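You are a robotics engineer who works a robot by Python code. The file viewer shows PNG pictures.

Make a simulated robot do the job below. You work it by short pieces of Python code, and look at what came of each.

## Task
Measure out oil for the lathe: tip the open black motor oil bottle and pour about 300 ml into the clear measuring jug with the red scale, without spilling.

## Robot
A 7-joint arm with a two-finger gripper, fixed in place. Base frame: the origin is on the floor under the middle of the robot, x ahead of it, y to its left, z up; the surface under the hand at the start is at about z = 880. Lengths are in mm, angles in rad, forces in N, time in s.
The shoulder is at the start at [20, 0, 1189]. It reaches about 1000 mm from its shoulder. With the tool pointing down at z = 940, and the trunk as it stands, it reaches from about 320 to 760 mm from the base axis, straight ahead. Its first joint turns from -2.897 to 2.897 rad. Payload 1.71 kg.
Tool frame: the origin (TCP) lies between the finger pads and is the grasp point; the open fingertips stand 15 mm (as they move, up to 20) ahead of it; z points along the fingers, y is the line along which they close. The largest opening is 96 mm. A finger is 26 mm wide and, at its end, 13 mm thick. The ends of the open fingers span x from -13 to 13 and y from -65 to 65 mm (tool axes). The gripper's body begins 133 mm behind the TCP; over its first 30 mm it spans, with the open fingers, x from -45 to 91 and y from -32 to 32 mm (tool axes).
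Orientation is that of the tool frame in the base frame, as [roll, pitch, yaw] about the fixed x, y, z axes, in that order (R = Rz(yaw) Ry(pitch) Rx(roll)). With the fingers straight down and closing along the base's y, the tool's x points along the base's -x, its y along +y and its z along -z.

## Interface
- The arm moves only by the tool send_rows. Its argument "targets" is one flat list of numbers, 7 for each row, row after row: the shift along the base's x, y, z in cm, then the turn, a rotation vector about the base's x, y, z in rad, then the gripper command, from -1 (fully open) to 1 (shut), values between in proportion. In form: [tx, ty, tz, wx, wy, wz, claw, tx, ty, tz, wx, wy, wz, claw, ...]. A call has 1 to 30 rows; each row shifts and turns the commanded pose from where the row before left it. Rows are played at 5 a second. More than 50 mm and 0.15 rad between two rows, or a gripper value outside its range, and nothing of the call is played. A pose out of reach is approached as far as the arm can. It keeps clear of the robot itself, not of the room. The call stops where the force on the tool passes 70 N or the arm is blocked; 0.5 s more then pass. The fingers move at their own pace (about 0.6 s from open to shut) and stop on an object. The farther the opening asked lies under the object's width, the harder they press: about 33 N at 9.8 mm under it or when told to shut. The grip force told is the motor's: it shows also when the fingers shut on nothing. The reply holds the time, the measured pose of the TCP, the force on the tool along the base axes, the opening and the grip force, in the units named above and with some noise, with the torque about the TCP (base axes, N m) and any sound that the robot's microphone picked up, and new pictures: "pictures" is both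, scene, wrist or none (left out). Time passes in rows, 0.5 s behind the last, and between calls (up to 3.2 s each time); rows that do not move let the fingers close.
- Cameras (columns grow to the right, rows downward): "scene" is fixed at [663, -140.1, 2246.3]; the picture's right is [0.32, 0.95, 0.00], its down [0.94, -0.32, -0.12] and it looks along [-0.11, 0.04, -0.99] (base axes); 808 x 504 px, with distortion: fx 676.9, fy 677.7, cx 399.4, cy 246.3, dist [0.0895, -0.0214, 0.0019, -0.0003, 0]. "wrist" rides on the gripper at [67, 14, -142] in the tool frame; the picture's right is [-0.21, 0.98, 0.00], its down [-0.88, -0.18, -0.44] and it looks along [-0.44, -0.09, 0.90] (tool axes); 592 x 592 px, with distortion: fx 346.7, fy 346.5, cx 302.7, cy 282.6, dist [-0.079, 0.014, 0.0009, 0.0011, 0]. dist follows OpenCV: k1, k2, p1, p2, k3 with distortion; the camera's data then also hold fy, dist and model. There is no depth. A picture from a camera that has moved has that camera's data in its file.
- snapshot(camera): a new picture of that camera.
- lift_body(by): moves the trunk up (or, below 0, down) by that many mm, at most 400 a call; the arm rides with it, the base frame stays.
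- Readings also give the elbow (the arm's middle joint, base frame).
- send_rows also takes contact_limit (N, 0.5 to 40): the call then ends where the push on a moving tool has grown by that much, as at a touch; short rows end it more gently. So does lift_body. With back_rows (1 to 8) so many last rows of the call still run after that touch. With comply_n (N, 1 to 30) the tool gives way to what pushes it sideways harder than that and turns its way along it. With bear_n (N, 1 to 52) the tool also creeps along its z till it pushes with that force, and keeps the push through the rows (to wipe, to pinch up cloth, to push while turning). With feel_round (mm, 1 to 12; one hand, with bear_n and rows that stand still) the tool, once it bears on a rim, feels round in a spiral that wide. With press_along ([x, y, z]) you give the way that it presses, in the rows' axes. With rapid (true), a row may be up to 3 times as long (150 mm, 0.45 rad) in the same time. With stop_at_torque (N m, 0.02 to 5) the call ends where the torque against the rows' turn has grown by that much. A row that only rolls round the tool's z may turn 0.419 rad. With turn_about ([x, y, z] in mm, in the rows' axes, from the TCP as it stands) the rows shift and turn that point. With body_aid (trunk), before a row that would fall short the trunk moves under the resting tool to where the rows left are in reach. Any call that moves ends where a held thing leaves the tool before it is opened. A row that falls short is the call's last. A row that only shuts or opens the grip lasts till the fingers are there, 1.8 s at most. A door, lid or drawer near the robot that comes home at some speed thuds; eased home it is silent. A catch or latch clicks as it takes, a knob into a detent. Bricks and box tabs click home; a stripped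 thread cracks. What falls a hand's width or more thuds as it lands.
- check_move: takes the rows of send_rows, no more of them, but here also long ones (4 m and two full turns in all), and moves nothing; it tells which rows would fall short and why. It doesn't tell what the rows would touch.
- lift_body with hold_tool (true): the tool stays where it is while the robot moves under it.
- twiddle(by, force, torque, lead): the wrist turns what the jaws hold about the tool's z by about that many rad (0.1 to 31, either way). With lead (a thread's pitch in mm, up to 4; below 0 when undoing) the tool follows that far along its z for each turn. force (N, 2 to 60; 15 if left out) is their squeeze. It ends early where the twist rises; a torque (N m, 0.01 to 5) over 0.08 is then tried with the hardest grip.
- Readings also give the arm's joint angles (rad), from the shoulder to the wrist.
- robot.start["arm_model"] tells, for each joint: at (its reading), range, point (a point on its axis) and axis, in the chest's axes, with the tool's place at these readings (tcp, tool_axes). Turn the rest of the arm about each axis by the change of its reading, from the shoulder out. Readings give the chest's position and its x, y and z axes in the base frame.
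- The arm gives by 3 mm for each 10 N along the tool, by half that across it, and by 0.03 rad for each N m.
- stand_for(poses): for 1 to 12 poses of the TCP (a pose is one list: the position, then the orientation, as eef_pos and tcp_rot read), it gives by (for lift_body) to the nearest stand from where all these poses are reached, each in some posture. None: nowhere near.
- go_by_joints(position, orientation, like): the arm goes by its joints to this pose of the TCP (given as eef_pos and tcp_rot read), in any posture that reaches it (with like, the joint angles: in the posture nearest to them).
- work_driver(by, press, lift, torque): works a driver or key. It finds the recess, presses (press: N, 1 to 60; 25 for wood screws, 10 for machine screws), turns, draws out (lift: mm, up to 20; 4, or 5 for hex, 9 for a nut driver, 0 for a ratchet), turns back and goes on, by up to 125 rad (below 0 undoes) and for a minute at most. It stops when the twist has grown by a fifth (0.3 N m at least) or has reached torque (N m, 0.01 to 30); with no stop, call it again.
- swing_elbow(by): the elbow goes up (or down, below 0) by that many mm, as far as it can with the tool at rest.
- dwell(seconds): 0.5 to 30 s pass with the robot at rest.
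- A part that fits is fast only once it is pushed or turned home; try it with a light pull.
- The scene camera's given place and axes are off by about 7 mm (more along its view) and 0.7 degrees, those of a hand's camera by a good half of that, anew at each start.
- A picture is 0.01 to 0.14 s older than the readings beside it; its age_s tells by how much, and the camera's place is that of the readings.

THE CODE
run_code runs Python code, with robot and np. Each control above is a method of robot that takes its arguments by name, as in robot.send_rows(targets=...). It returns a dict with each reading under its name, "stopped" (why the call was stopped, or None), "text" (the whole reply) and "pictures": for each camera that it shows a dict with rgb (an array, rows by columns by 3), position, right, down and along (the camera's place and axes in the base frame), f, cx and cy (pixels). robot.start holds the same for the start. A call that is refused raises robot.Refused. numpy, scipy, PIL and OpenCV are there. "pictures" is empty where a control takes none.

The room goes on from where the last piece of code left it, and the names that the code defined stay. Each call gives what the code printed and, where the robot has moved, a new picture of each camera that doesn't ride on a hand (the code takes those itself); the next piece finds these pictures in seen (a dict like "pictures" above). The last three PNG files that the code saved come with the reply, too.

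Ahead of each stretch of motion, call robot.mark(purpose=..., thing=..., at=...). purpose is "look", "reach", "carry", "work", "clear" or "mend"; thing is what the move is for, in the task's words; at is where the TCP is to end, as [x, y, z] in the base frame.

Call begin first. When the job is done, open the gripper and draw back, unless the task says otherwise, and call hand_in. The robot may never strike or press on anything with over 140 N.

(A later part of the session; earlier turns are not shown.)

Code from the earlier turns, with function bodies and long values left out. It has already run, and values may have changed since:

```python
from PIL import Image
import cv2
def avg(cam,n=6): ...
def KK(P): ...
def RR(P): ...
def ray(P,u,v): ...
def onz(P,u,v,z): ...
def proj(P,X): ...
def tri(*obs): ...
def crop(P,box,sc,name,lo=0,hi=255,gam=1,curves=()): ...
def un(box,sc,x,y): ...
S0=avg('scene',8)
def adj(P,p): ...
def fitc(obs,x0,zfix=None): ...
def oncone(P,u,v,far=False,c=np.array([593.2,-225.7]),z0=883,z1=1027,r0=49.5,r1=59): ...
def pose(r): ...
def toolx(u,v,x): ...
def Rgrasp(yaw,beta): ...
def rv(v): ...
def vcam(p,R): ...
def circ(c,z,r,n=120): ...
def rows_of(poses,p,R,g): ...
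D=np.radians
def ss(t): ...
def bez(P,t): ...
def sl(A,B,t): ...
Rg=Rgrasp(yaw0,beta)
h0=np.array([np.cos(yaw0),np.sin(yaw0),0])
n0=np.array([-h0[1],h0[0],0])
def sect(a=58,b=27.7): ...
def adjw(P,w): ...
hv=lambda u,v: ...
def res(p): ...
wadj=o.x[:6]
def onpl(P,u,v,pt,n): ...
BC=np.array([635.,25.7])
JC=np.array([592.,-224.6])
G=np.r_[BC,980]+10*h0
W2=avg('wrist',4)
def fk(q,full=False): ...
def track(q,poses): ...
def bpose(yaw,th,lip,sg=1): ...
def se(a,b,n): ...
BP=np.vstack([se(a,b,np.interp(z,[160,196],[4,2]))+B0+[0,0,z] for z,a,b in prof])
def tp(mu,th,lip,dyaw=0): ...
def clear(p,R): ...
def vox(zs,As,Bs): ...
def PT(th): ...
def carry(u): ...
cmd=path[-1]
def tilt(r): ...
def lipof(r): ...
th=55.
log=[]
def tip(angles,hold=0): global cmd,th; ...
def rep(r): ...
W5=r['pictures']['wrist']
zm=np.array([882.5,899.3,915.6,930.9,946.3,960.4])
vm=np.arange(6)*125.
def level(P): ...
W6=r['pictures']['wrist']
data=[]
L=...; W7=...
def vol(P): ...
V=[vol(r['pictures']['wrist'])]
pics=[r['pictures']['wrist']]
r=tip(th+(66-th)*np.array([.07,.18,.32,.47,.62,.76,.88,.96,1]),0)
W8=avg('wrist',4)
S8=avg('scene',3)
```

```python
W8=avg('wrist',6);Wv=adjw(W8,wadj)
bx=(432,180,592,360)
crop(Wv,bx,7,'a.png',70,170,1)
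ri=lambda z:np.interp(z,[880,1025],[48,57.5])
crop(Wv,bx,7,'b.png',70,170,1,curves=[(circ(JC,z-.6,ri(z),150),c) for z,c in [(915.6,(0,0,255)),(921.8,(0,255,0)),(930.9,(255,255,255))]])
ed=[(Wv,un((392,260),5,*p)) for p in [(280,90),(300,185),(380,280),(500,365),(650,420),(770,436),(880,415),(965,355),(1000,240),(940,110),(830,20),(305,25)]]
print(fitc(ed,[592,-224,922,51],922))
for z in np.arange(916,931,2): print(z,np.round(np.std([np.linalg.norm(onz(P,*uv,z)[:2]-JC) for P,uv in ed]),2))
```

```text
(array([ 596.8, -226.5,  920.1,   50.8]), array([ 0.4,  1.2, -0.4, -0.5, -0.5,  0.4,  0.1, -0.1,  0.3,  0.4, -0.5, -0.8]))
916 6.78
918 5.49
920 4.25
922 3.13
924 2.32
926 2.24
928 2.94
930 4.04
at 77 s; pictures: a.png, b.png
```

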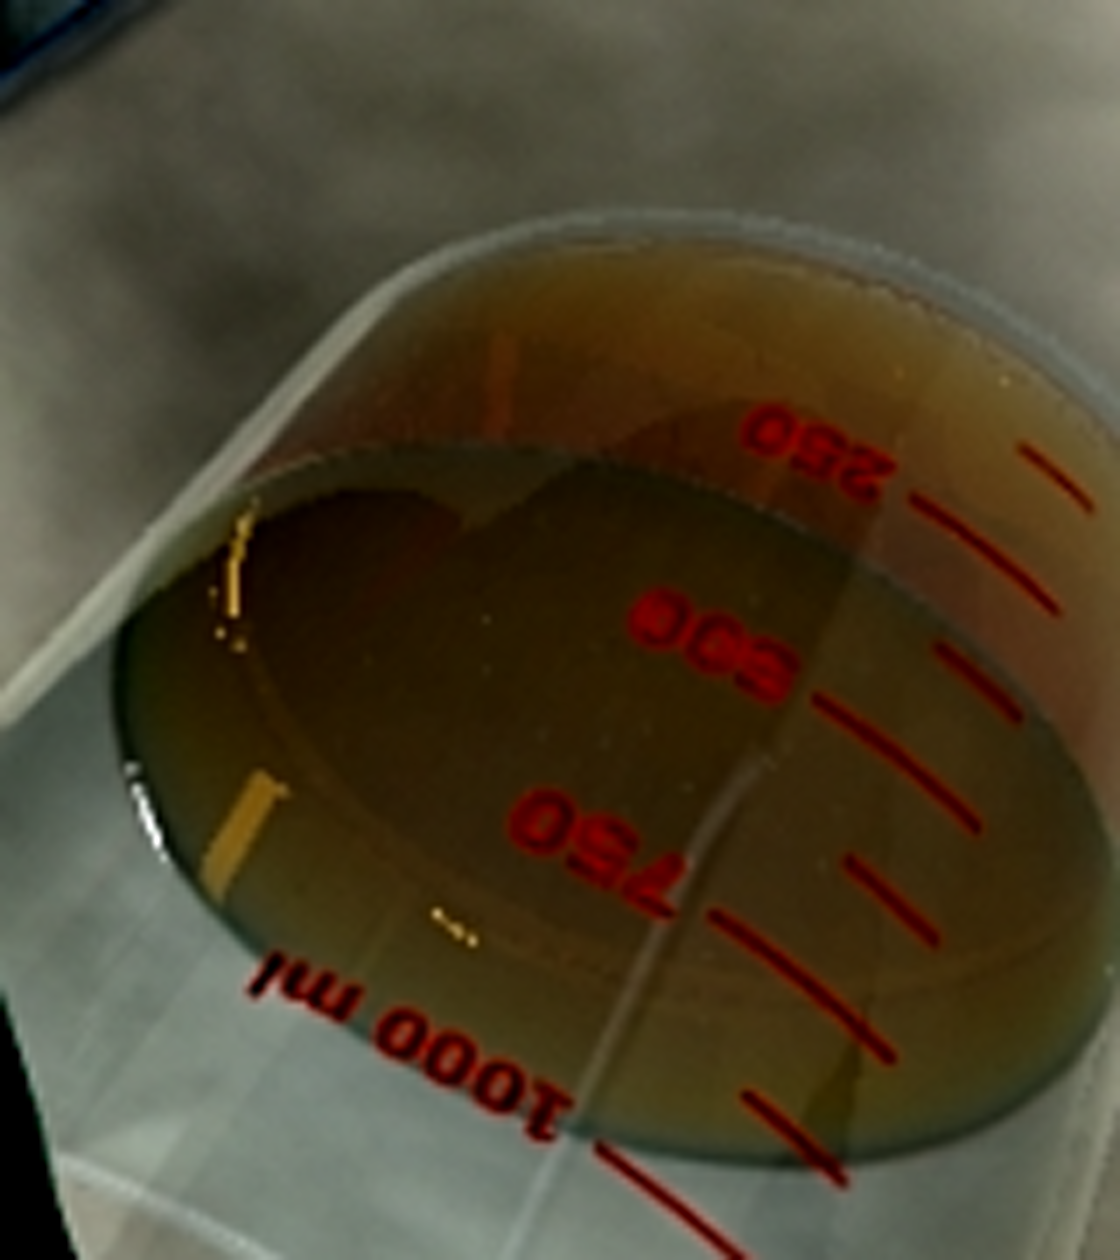

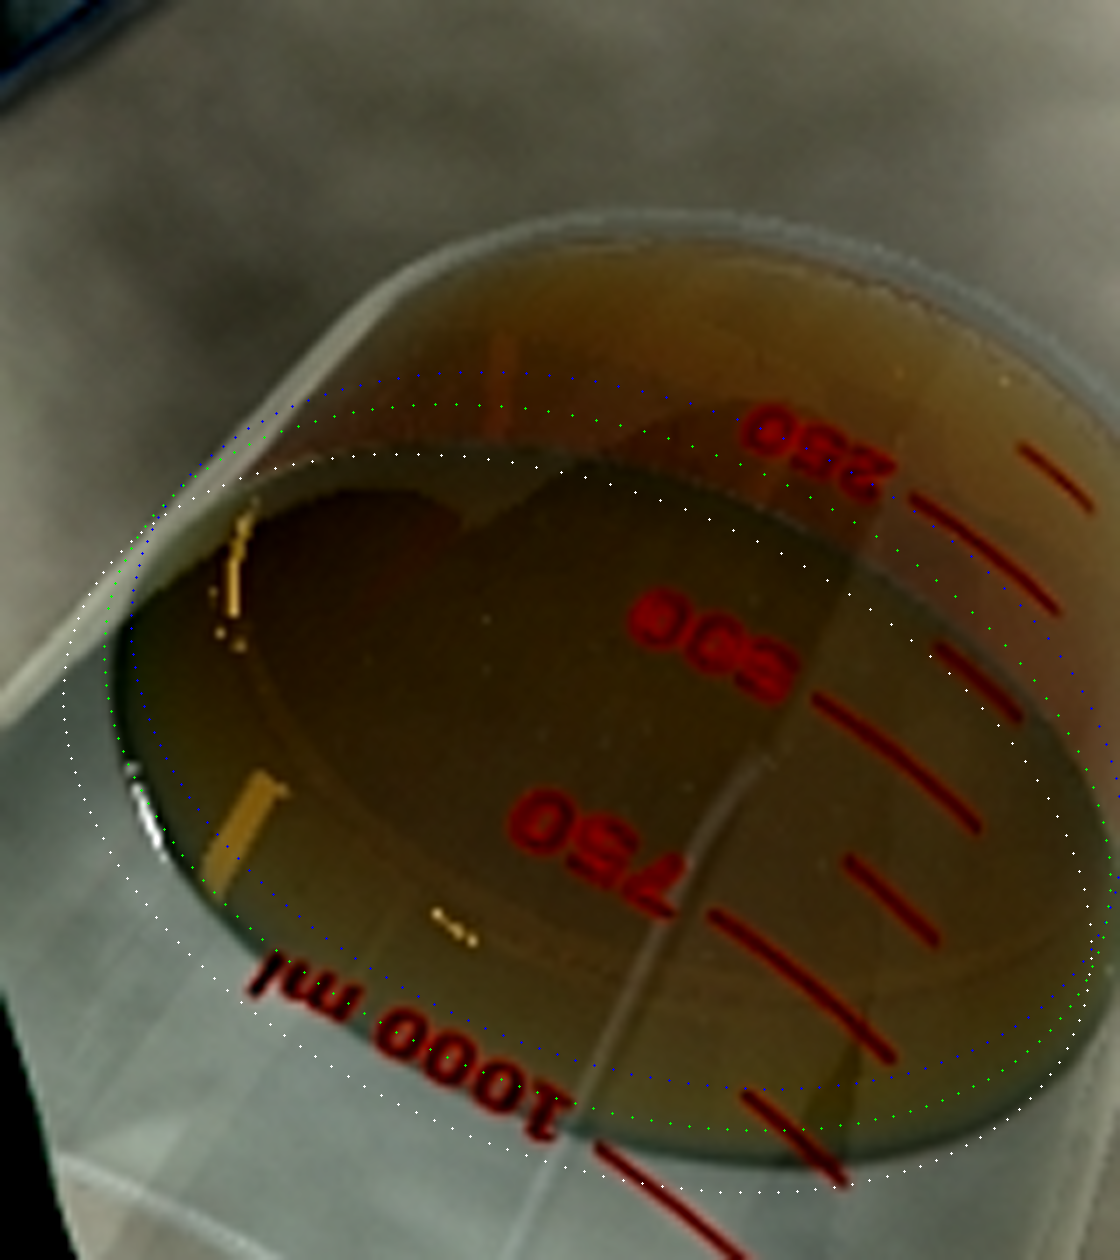

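```python
a=np.dstack([W2['rgb'].mean(2),W8['rgb'].mean(2),W8['rgb'].mean(2)]);Image.fromarray(((a/255)**.7*255).astype(np.uint8)).resize((888,888)).save('a.png')
P0,R0=cmd;Eend=G+[0,0,7];N=28
def back(u): return bez([P0,[458,-110,1062],[560,-5,1060],G+[0,0,65],Eend],u),sl(Rg,R0,np.clip(1-u/.9,0,1)**1.7)
path=[back(ss(i/N)) for i in range(1,N+1)]
cl=[min(clear(*P)) for P in path];low=[(P[0]+BP@(P[1]@Rg.T).T)[:,2].min() for P in path];print(np.round(cl),np.round(low))
rows=rows_of(path,*cmd,1);c=robot.check_move(targets=rows)['text'];print(c,np.linalg.norm(np.reshape(rows,(-1,7))[:,3:6],axis=1).max())
assert min(cl)>12 and 'every row is in reach' in c
robot.mark(purpose='carry',thing='open black motor oil bottle',at=[float(x) for x in G])
r=robot.send_rows(targets=rows,pictures='wrist');cmd=path[-1];print(r['text'])
W9=r['pictures']['wrist'];a=np.dstack([W2['rgb'].mean(2),W9['rgb'].mean(2),W9['rgb'].mean(2)]);Image.fromarray(((a/255)**.7*255).astype(np.uint8)).resize((888,888)).save('a.png')
```

```text
[ 17.  19.  21.  24.  28.  32.  37.  42.  48.  55.  62.  70.  79.  87.  95. 103. 110. 116. 122. 127. 130. 133. 135. 136. 136. 136. 136. 136.] [978. 977. 974. 971. 968. 964. 960. 957. 954. 951. 949. 947. 945. 943. 941. 939. 936. 932. 927. 922. 917. 911. 904. 899. 894. 890. 887. 887.]
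every row is in reach 0.08160683746189369
t: 82.5
eef_pos: [638.3, 15.1, 987.3]
tcp_rot: [-3.133, 1.312, 1.847]
contact_force: [0.0, 0.0, -5.2]
ft_torque: [0.01, 0.01, 0.03]
gripper_width: 63.8
grip_force: 31.6
joint angles: [-0.859, 1.271, -0.702, 1.45, -0.709, 1.04, 2.321]
elbow: [296.8, 280.6, 1281.8]
joints allow a turn about the tool's z of: [1.745, -5.585]
trunk travel left (down, up): [-269.0, 117.0]
chest position: [20.1, -0.2, 1189.0]
chest axes: [[0.9999, 0.0, -0.0169], [0.0, 1.0, -0.0001], [0.0169, 0.0001, 0.9999]]
at 82 s; pictures: scene, a.png
```

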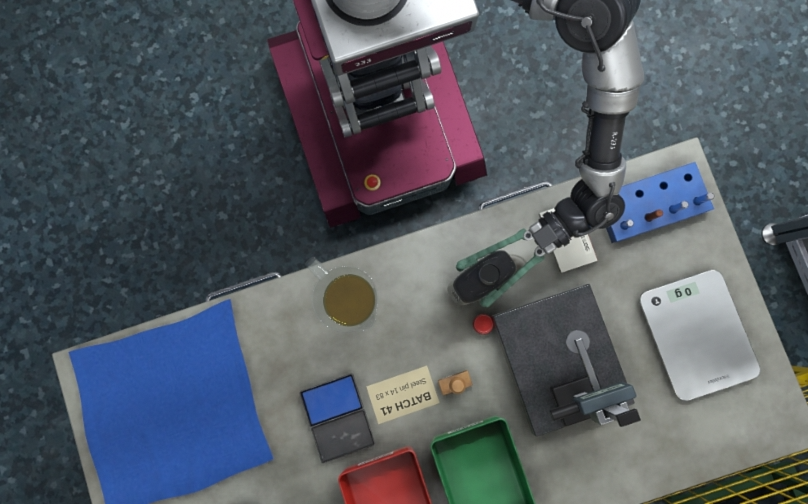

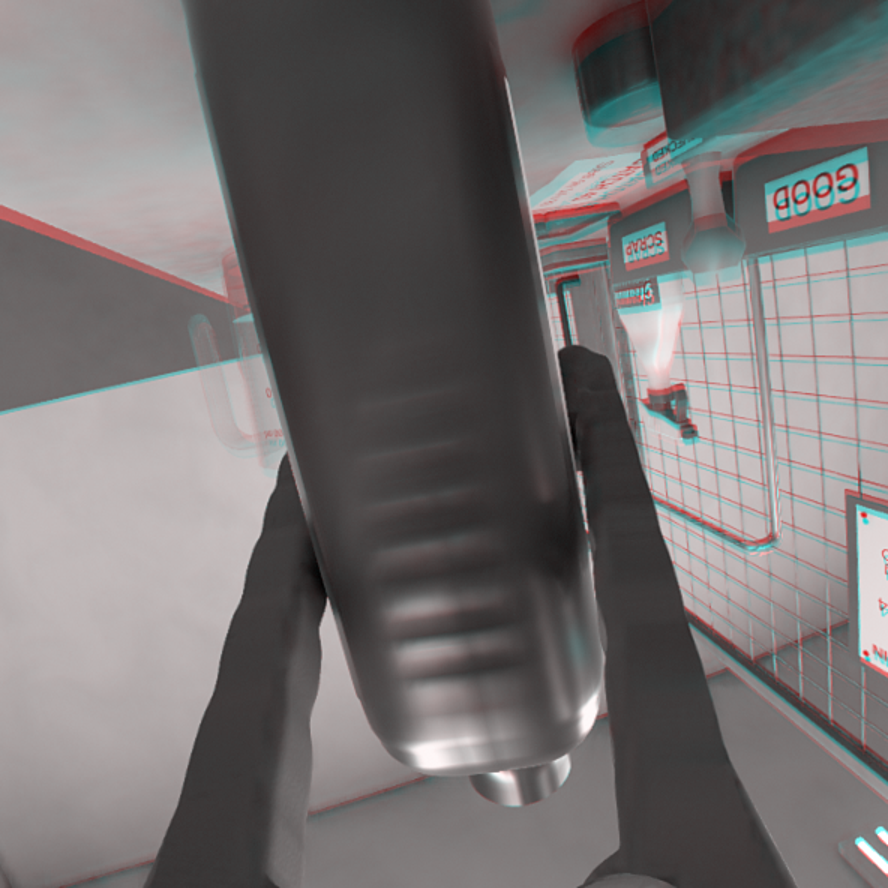

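```python
r=robot.send_rows(targets=[0,0,-.25,0,0,0,1]*2+[0,0,-.15,0,0,0,1]+[0,0,-.1,0,0,0,1]*2,contact_limit=6);print(r['text'])
if r['contact_force'][2]>-1.5:
    pc=np.array(r['eef_pos']);out=np.r_[BC,1030]-165*h0-8*n0;N=13
    path=[(pc,Rg)]*4+[(bez([pc,pc-100*h0+[0,0,22],out],ss(i/N)),Rg) for i in range(1,N+1)]
    robot.mark(purpose='clear',thing='open black motor oil bottle',at=[float(x) for x in out])
    r=robot.send_rows(targets=rows_of(path,pc,Rg,[-.45,-1,-1,-1]+[-1]*N));print(r['text'])
    WA=avg('wrist',6);crop(WA,(0,0,592,592),1.5,'a.png',0,230,.75)
    u,v=proj(WA,np.r_[JC,950])[0].astype(int);bxA=(u-65,v-65,u+55,v+65)
    crop(WA,bxA,8,'b.png',30,210);Image.open('b.png').rotate(180).save('b.png')
    SA=avg('scene',6);d=np.abs(SA['rgb']*S0['rgb'].mean()/SA['rgb'].mean()-S0['rgb']);Image.fromarray(np.clip(d*5,0,255).astype(np.uint8)).resize((1414,882)).save('c.png')
```

```text
t: 84.1
eef_pos: [638.5, 15.9, 981.4]
tcp_rot: [-3.137, 1.309, 1.838]
contact_force: [0.0, -0.2, -3.1]
ft_torque: [0.08, -0.04, -0.04]
gripper_width: 63.8
grip_force: 31.0
joint angles: [-0.857, 1.281, -0.7, 1.445, -0.703, 1.037, 2.328]
elbow: [294.2, 281.6, 1277.2]
joints allow a turn about the tool's z of: [1.745, -5.585]
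trunk travel left (down, up): [-269.0, 117.0]
chest position: [20.1, -0.2, 1189.0]
chest axes: [[0.9999, 0.0, -0.0169], [0.0, 1.0, 0.0], [0.0169, 0.0, 0.9999]]
stopped in row 5: the force on the tool changed by as much as was asked; the commanded pose now lies on the row's line, as far along as the tool got
at 84 s; pictures: scene
```

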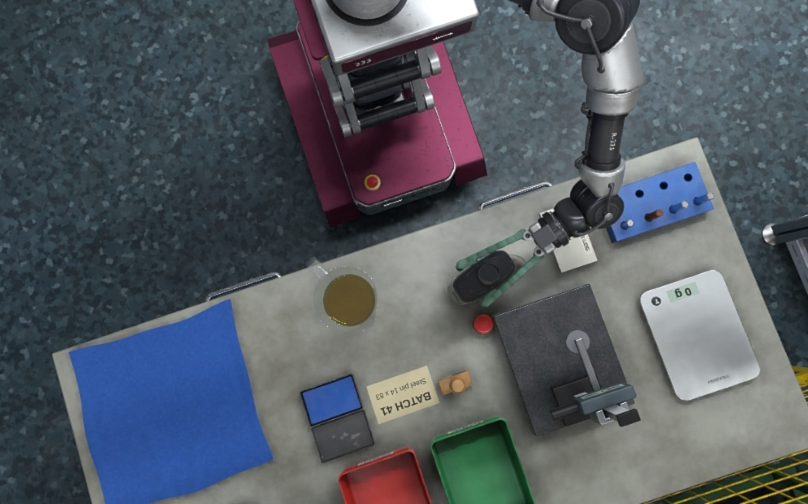

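```python
pc0=np.array(r['eef_pos']);pc=pc0-[0,0,.9];out=np.r_[BC,1035]-165*h0-8*n0;N=13
path=[(pc,Rg)]*5+[(bez([pc,pc-100*h0+[0,0,24],out],ss(i/N)),Rg) for i in range(1,N+1)]
robot.mark(purpose='clear',thing='open black motor oil bottle',at=[float(x) for x in out])
r=robot.send_rows(targets=rows_of(path,pc0,Rg,[1,-.45,-1,-1,-1]+[-1]*N));print(r['text'])
WA=avg('wrist',6);crop(WA,(0,0,592,592),1.5,'a.png',0,230,.75)
u,v=proj(WA,np.r_[JC,950])[0].astype(int);bxA=(u-65,v-65,u+55,v+65)
crop(WA,bxA,8,'b.png',30,210);Image.open('b.png').rotate(180).save('b.png')
SA=avg('scene',6);d=np.abs(SA['rgb']*S0['rgb'].mean()/SA['rgb'].mean()-S0['rgb']);Image.fromarray(np.clip(d*5,0,255).astype(np.uint8)).resize((1414,882)).save('c.png')
```

```text
t: 88.4
eef_pos: [584.7, 182.2, 1034.2]
tcp_rot: [-3.125, 1.307, 1.851]
contact_force: [-0.7, -1.0, 0.5]
ft_torque: [0.03, 0.02, 0.01]
gripper_width: 96.1
grip_force: 0.1
joint angles: [-1.047, 1.227, -0.635, 1.255, -0.585, 1.401, 2.225]
elbow: [234.0, 326.3, 1297.2]
joints allow a turn about the tool's z of: [1.745, -5.411]
trunk travel left (down, up): [-269.0, 117.0]
chest position: [20.6, 0.2, 1189.3]
chest axes: [[0.9999, 0.0, -0.0167], [0.0, 1.0, -0.0001], [0.0167, 0.0001, 0.9999]]
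at 88 s; pictures: scene, a.png, b.png, c.png
```

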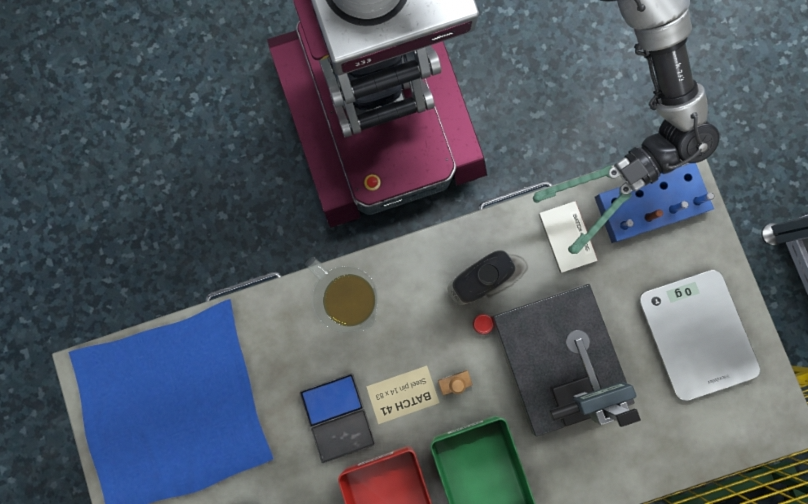

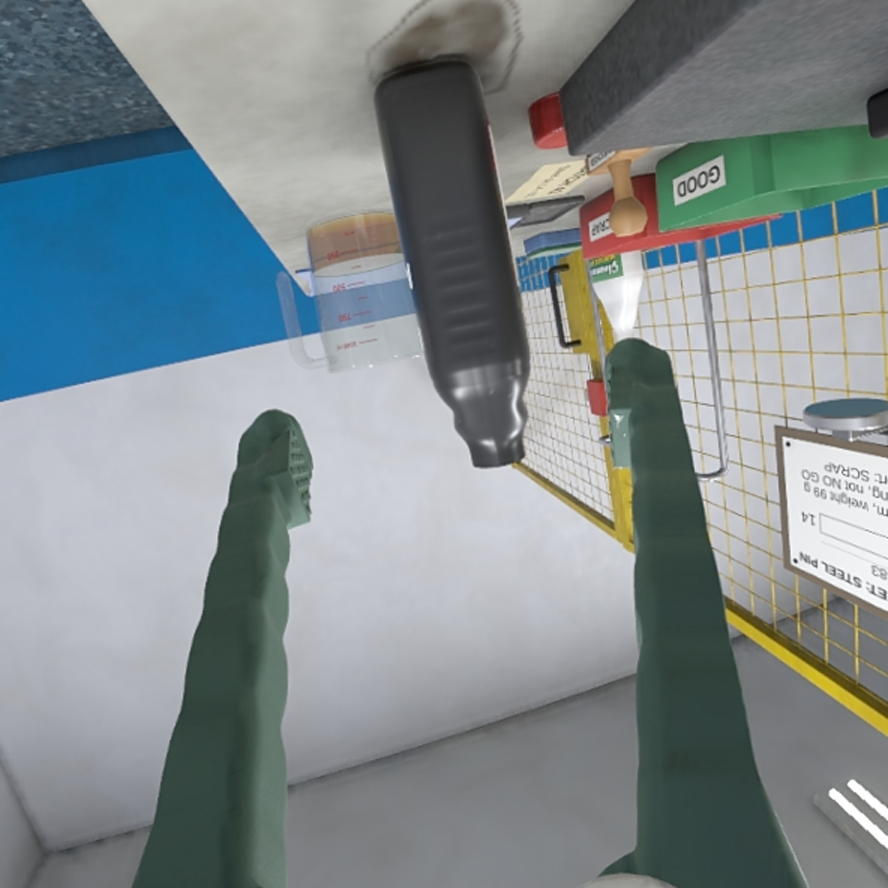

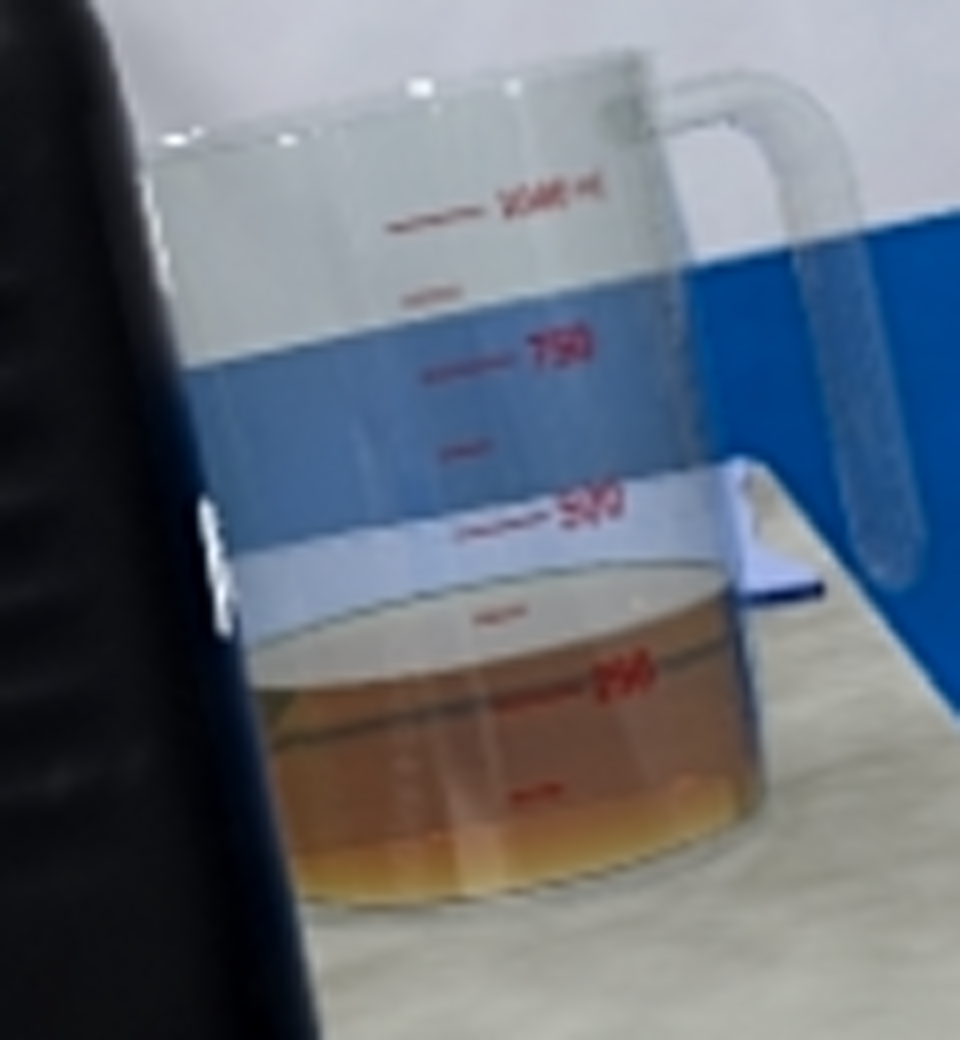

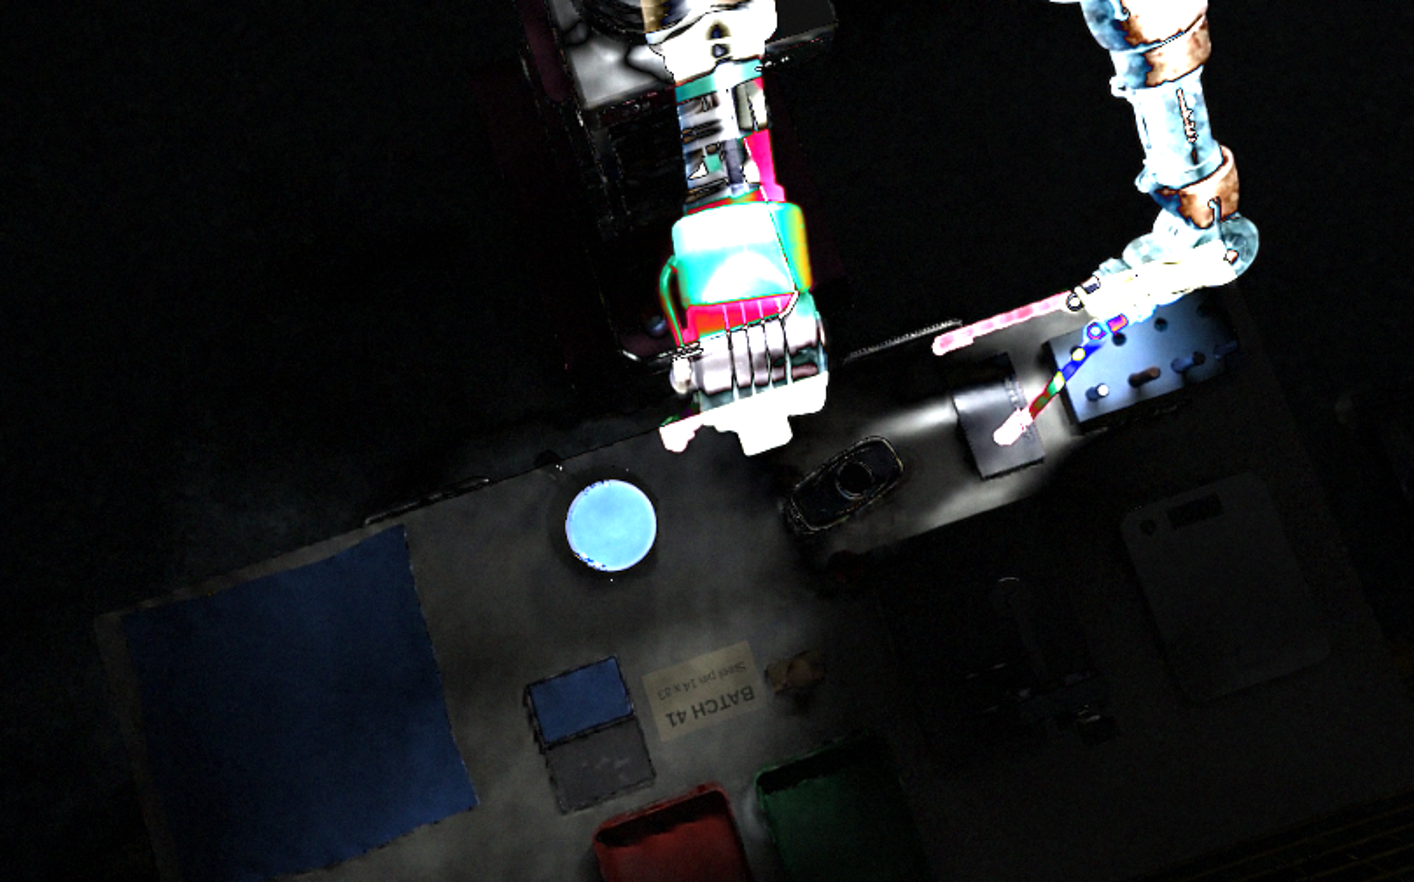

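Request:
hand_in()

```text
Handed in.
```

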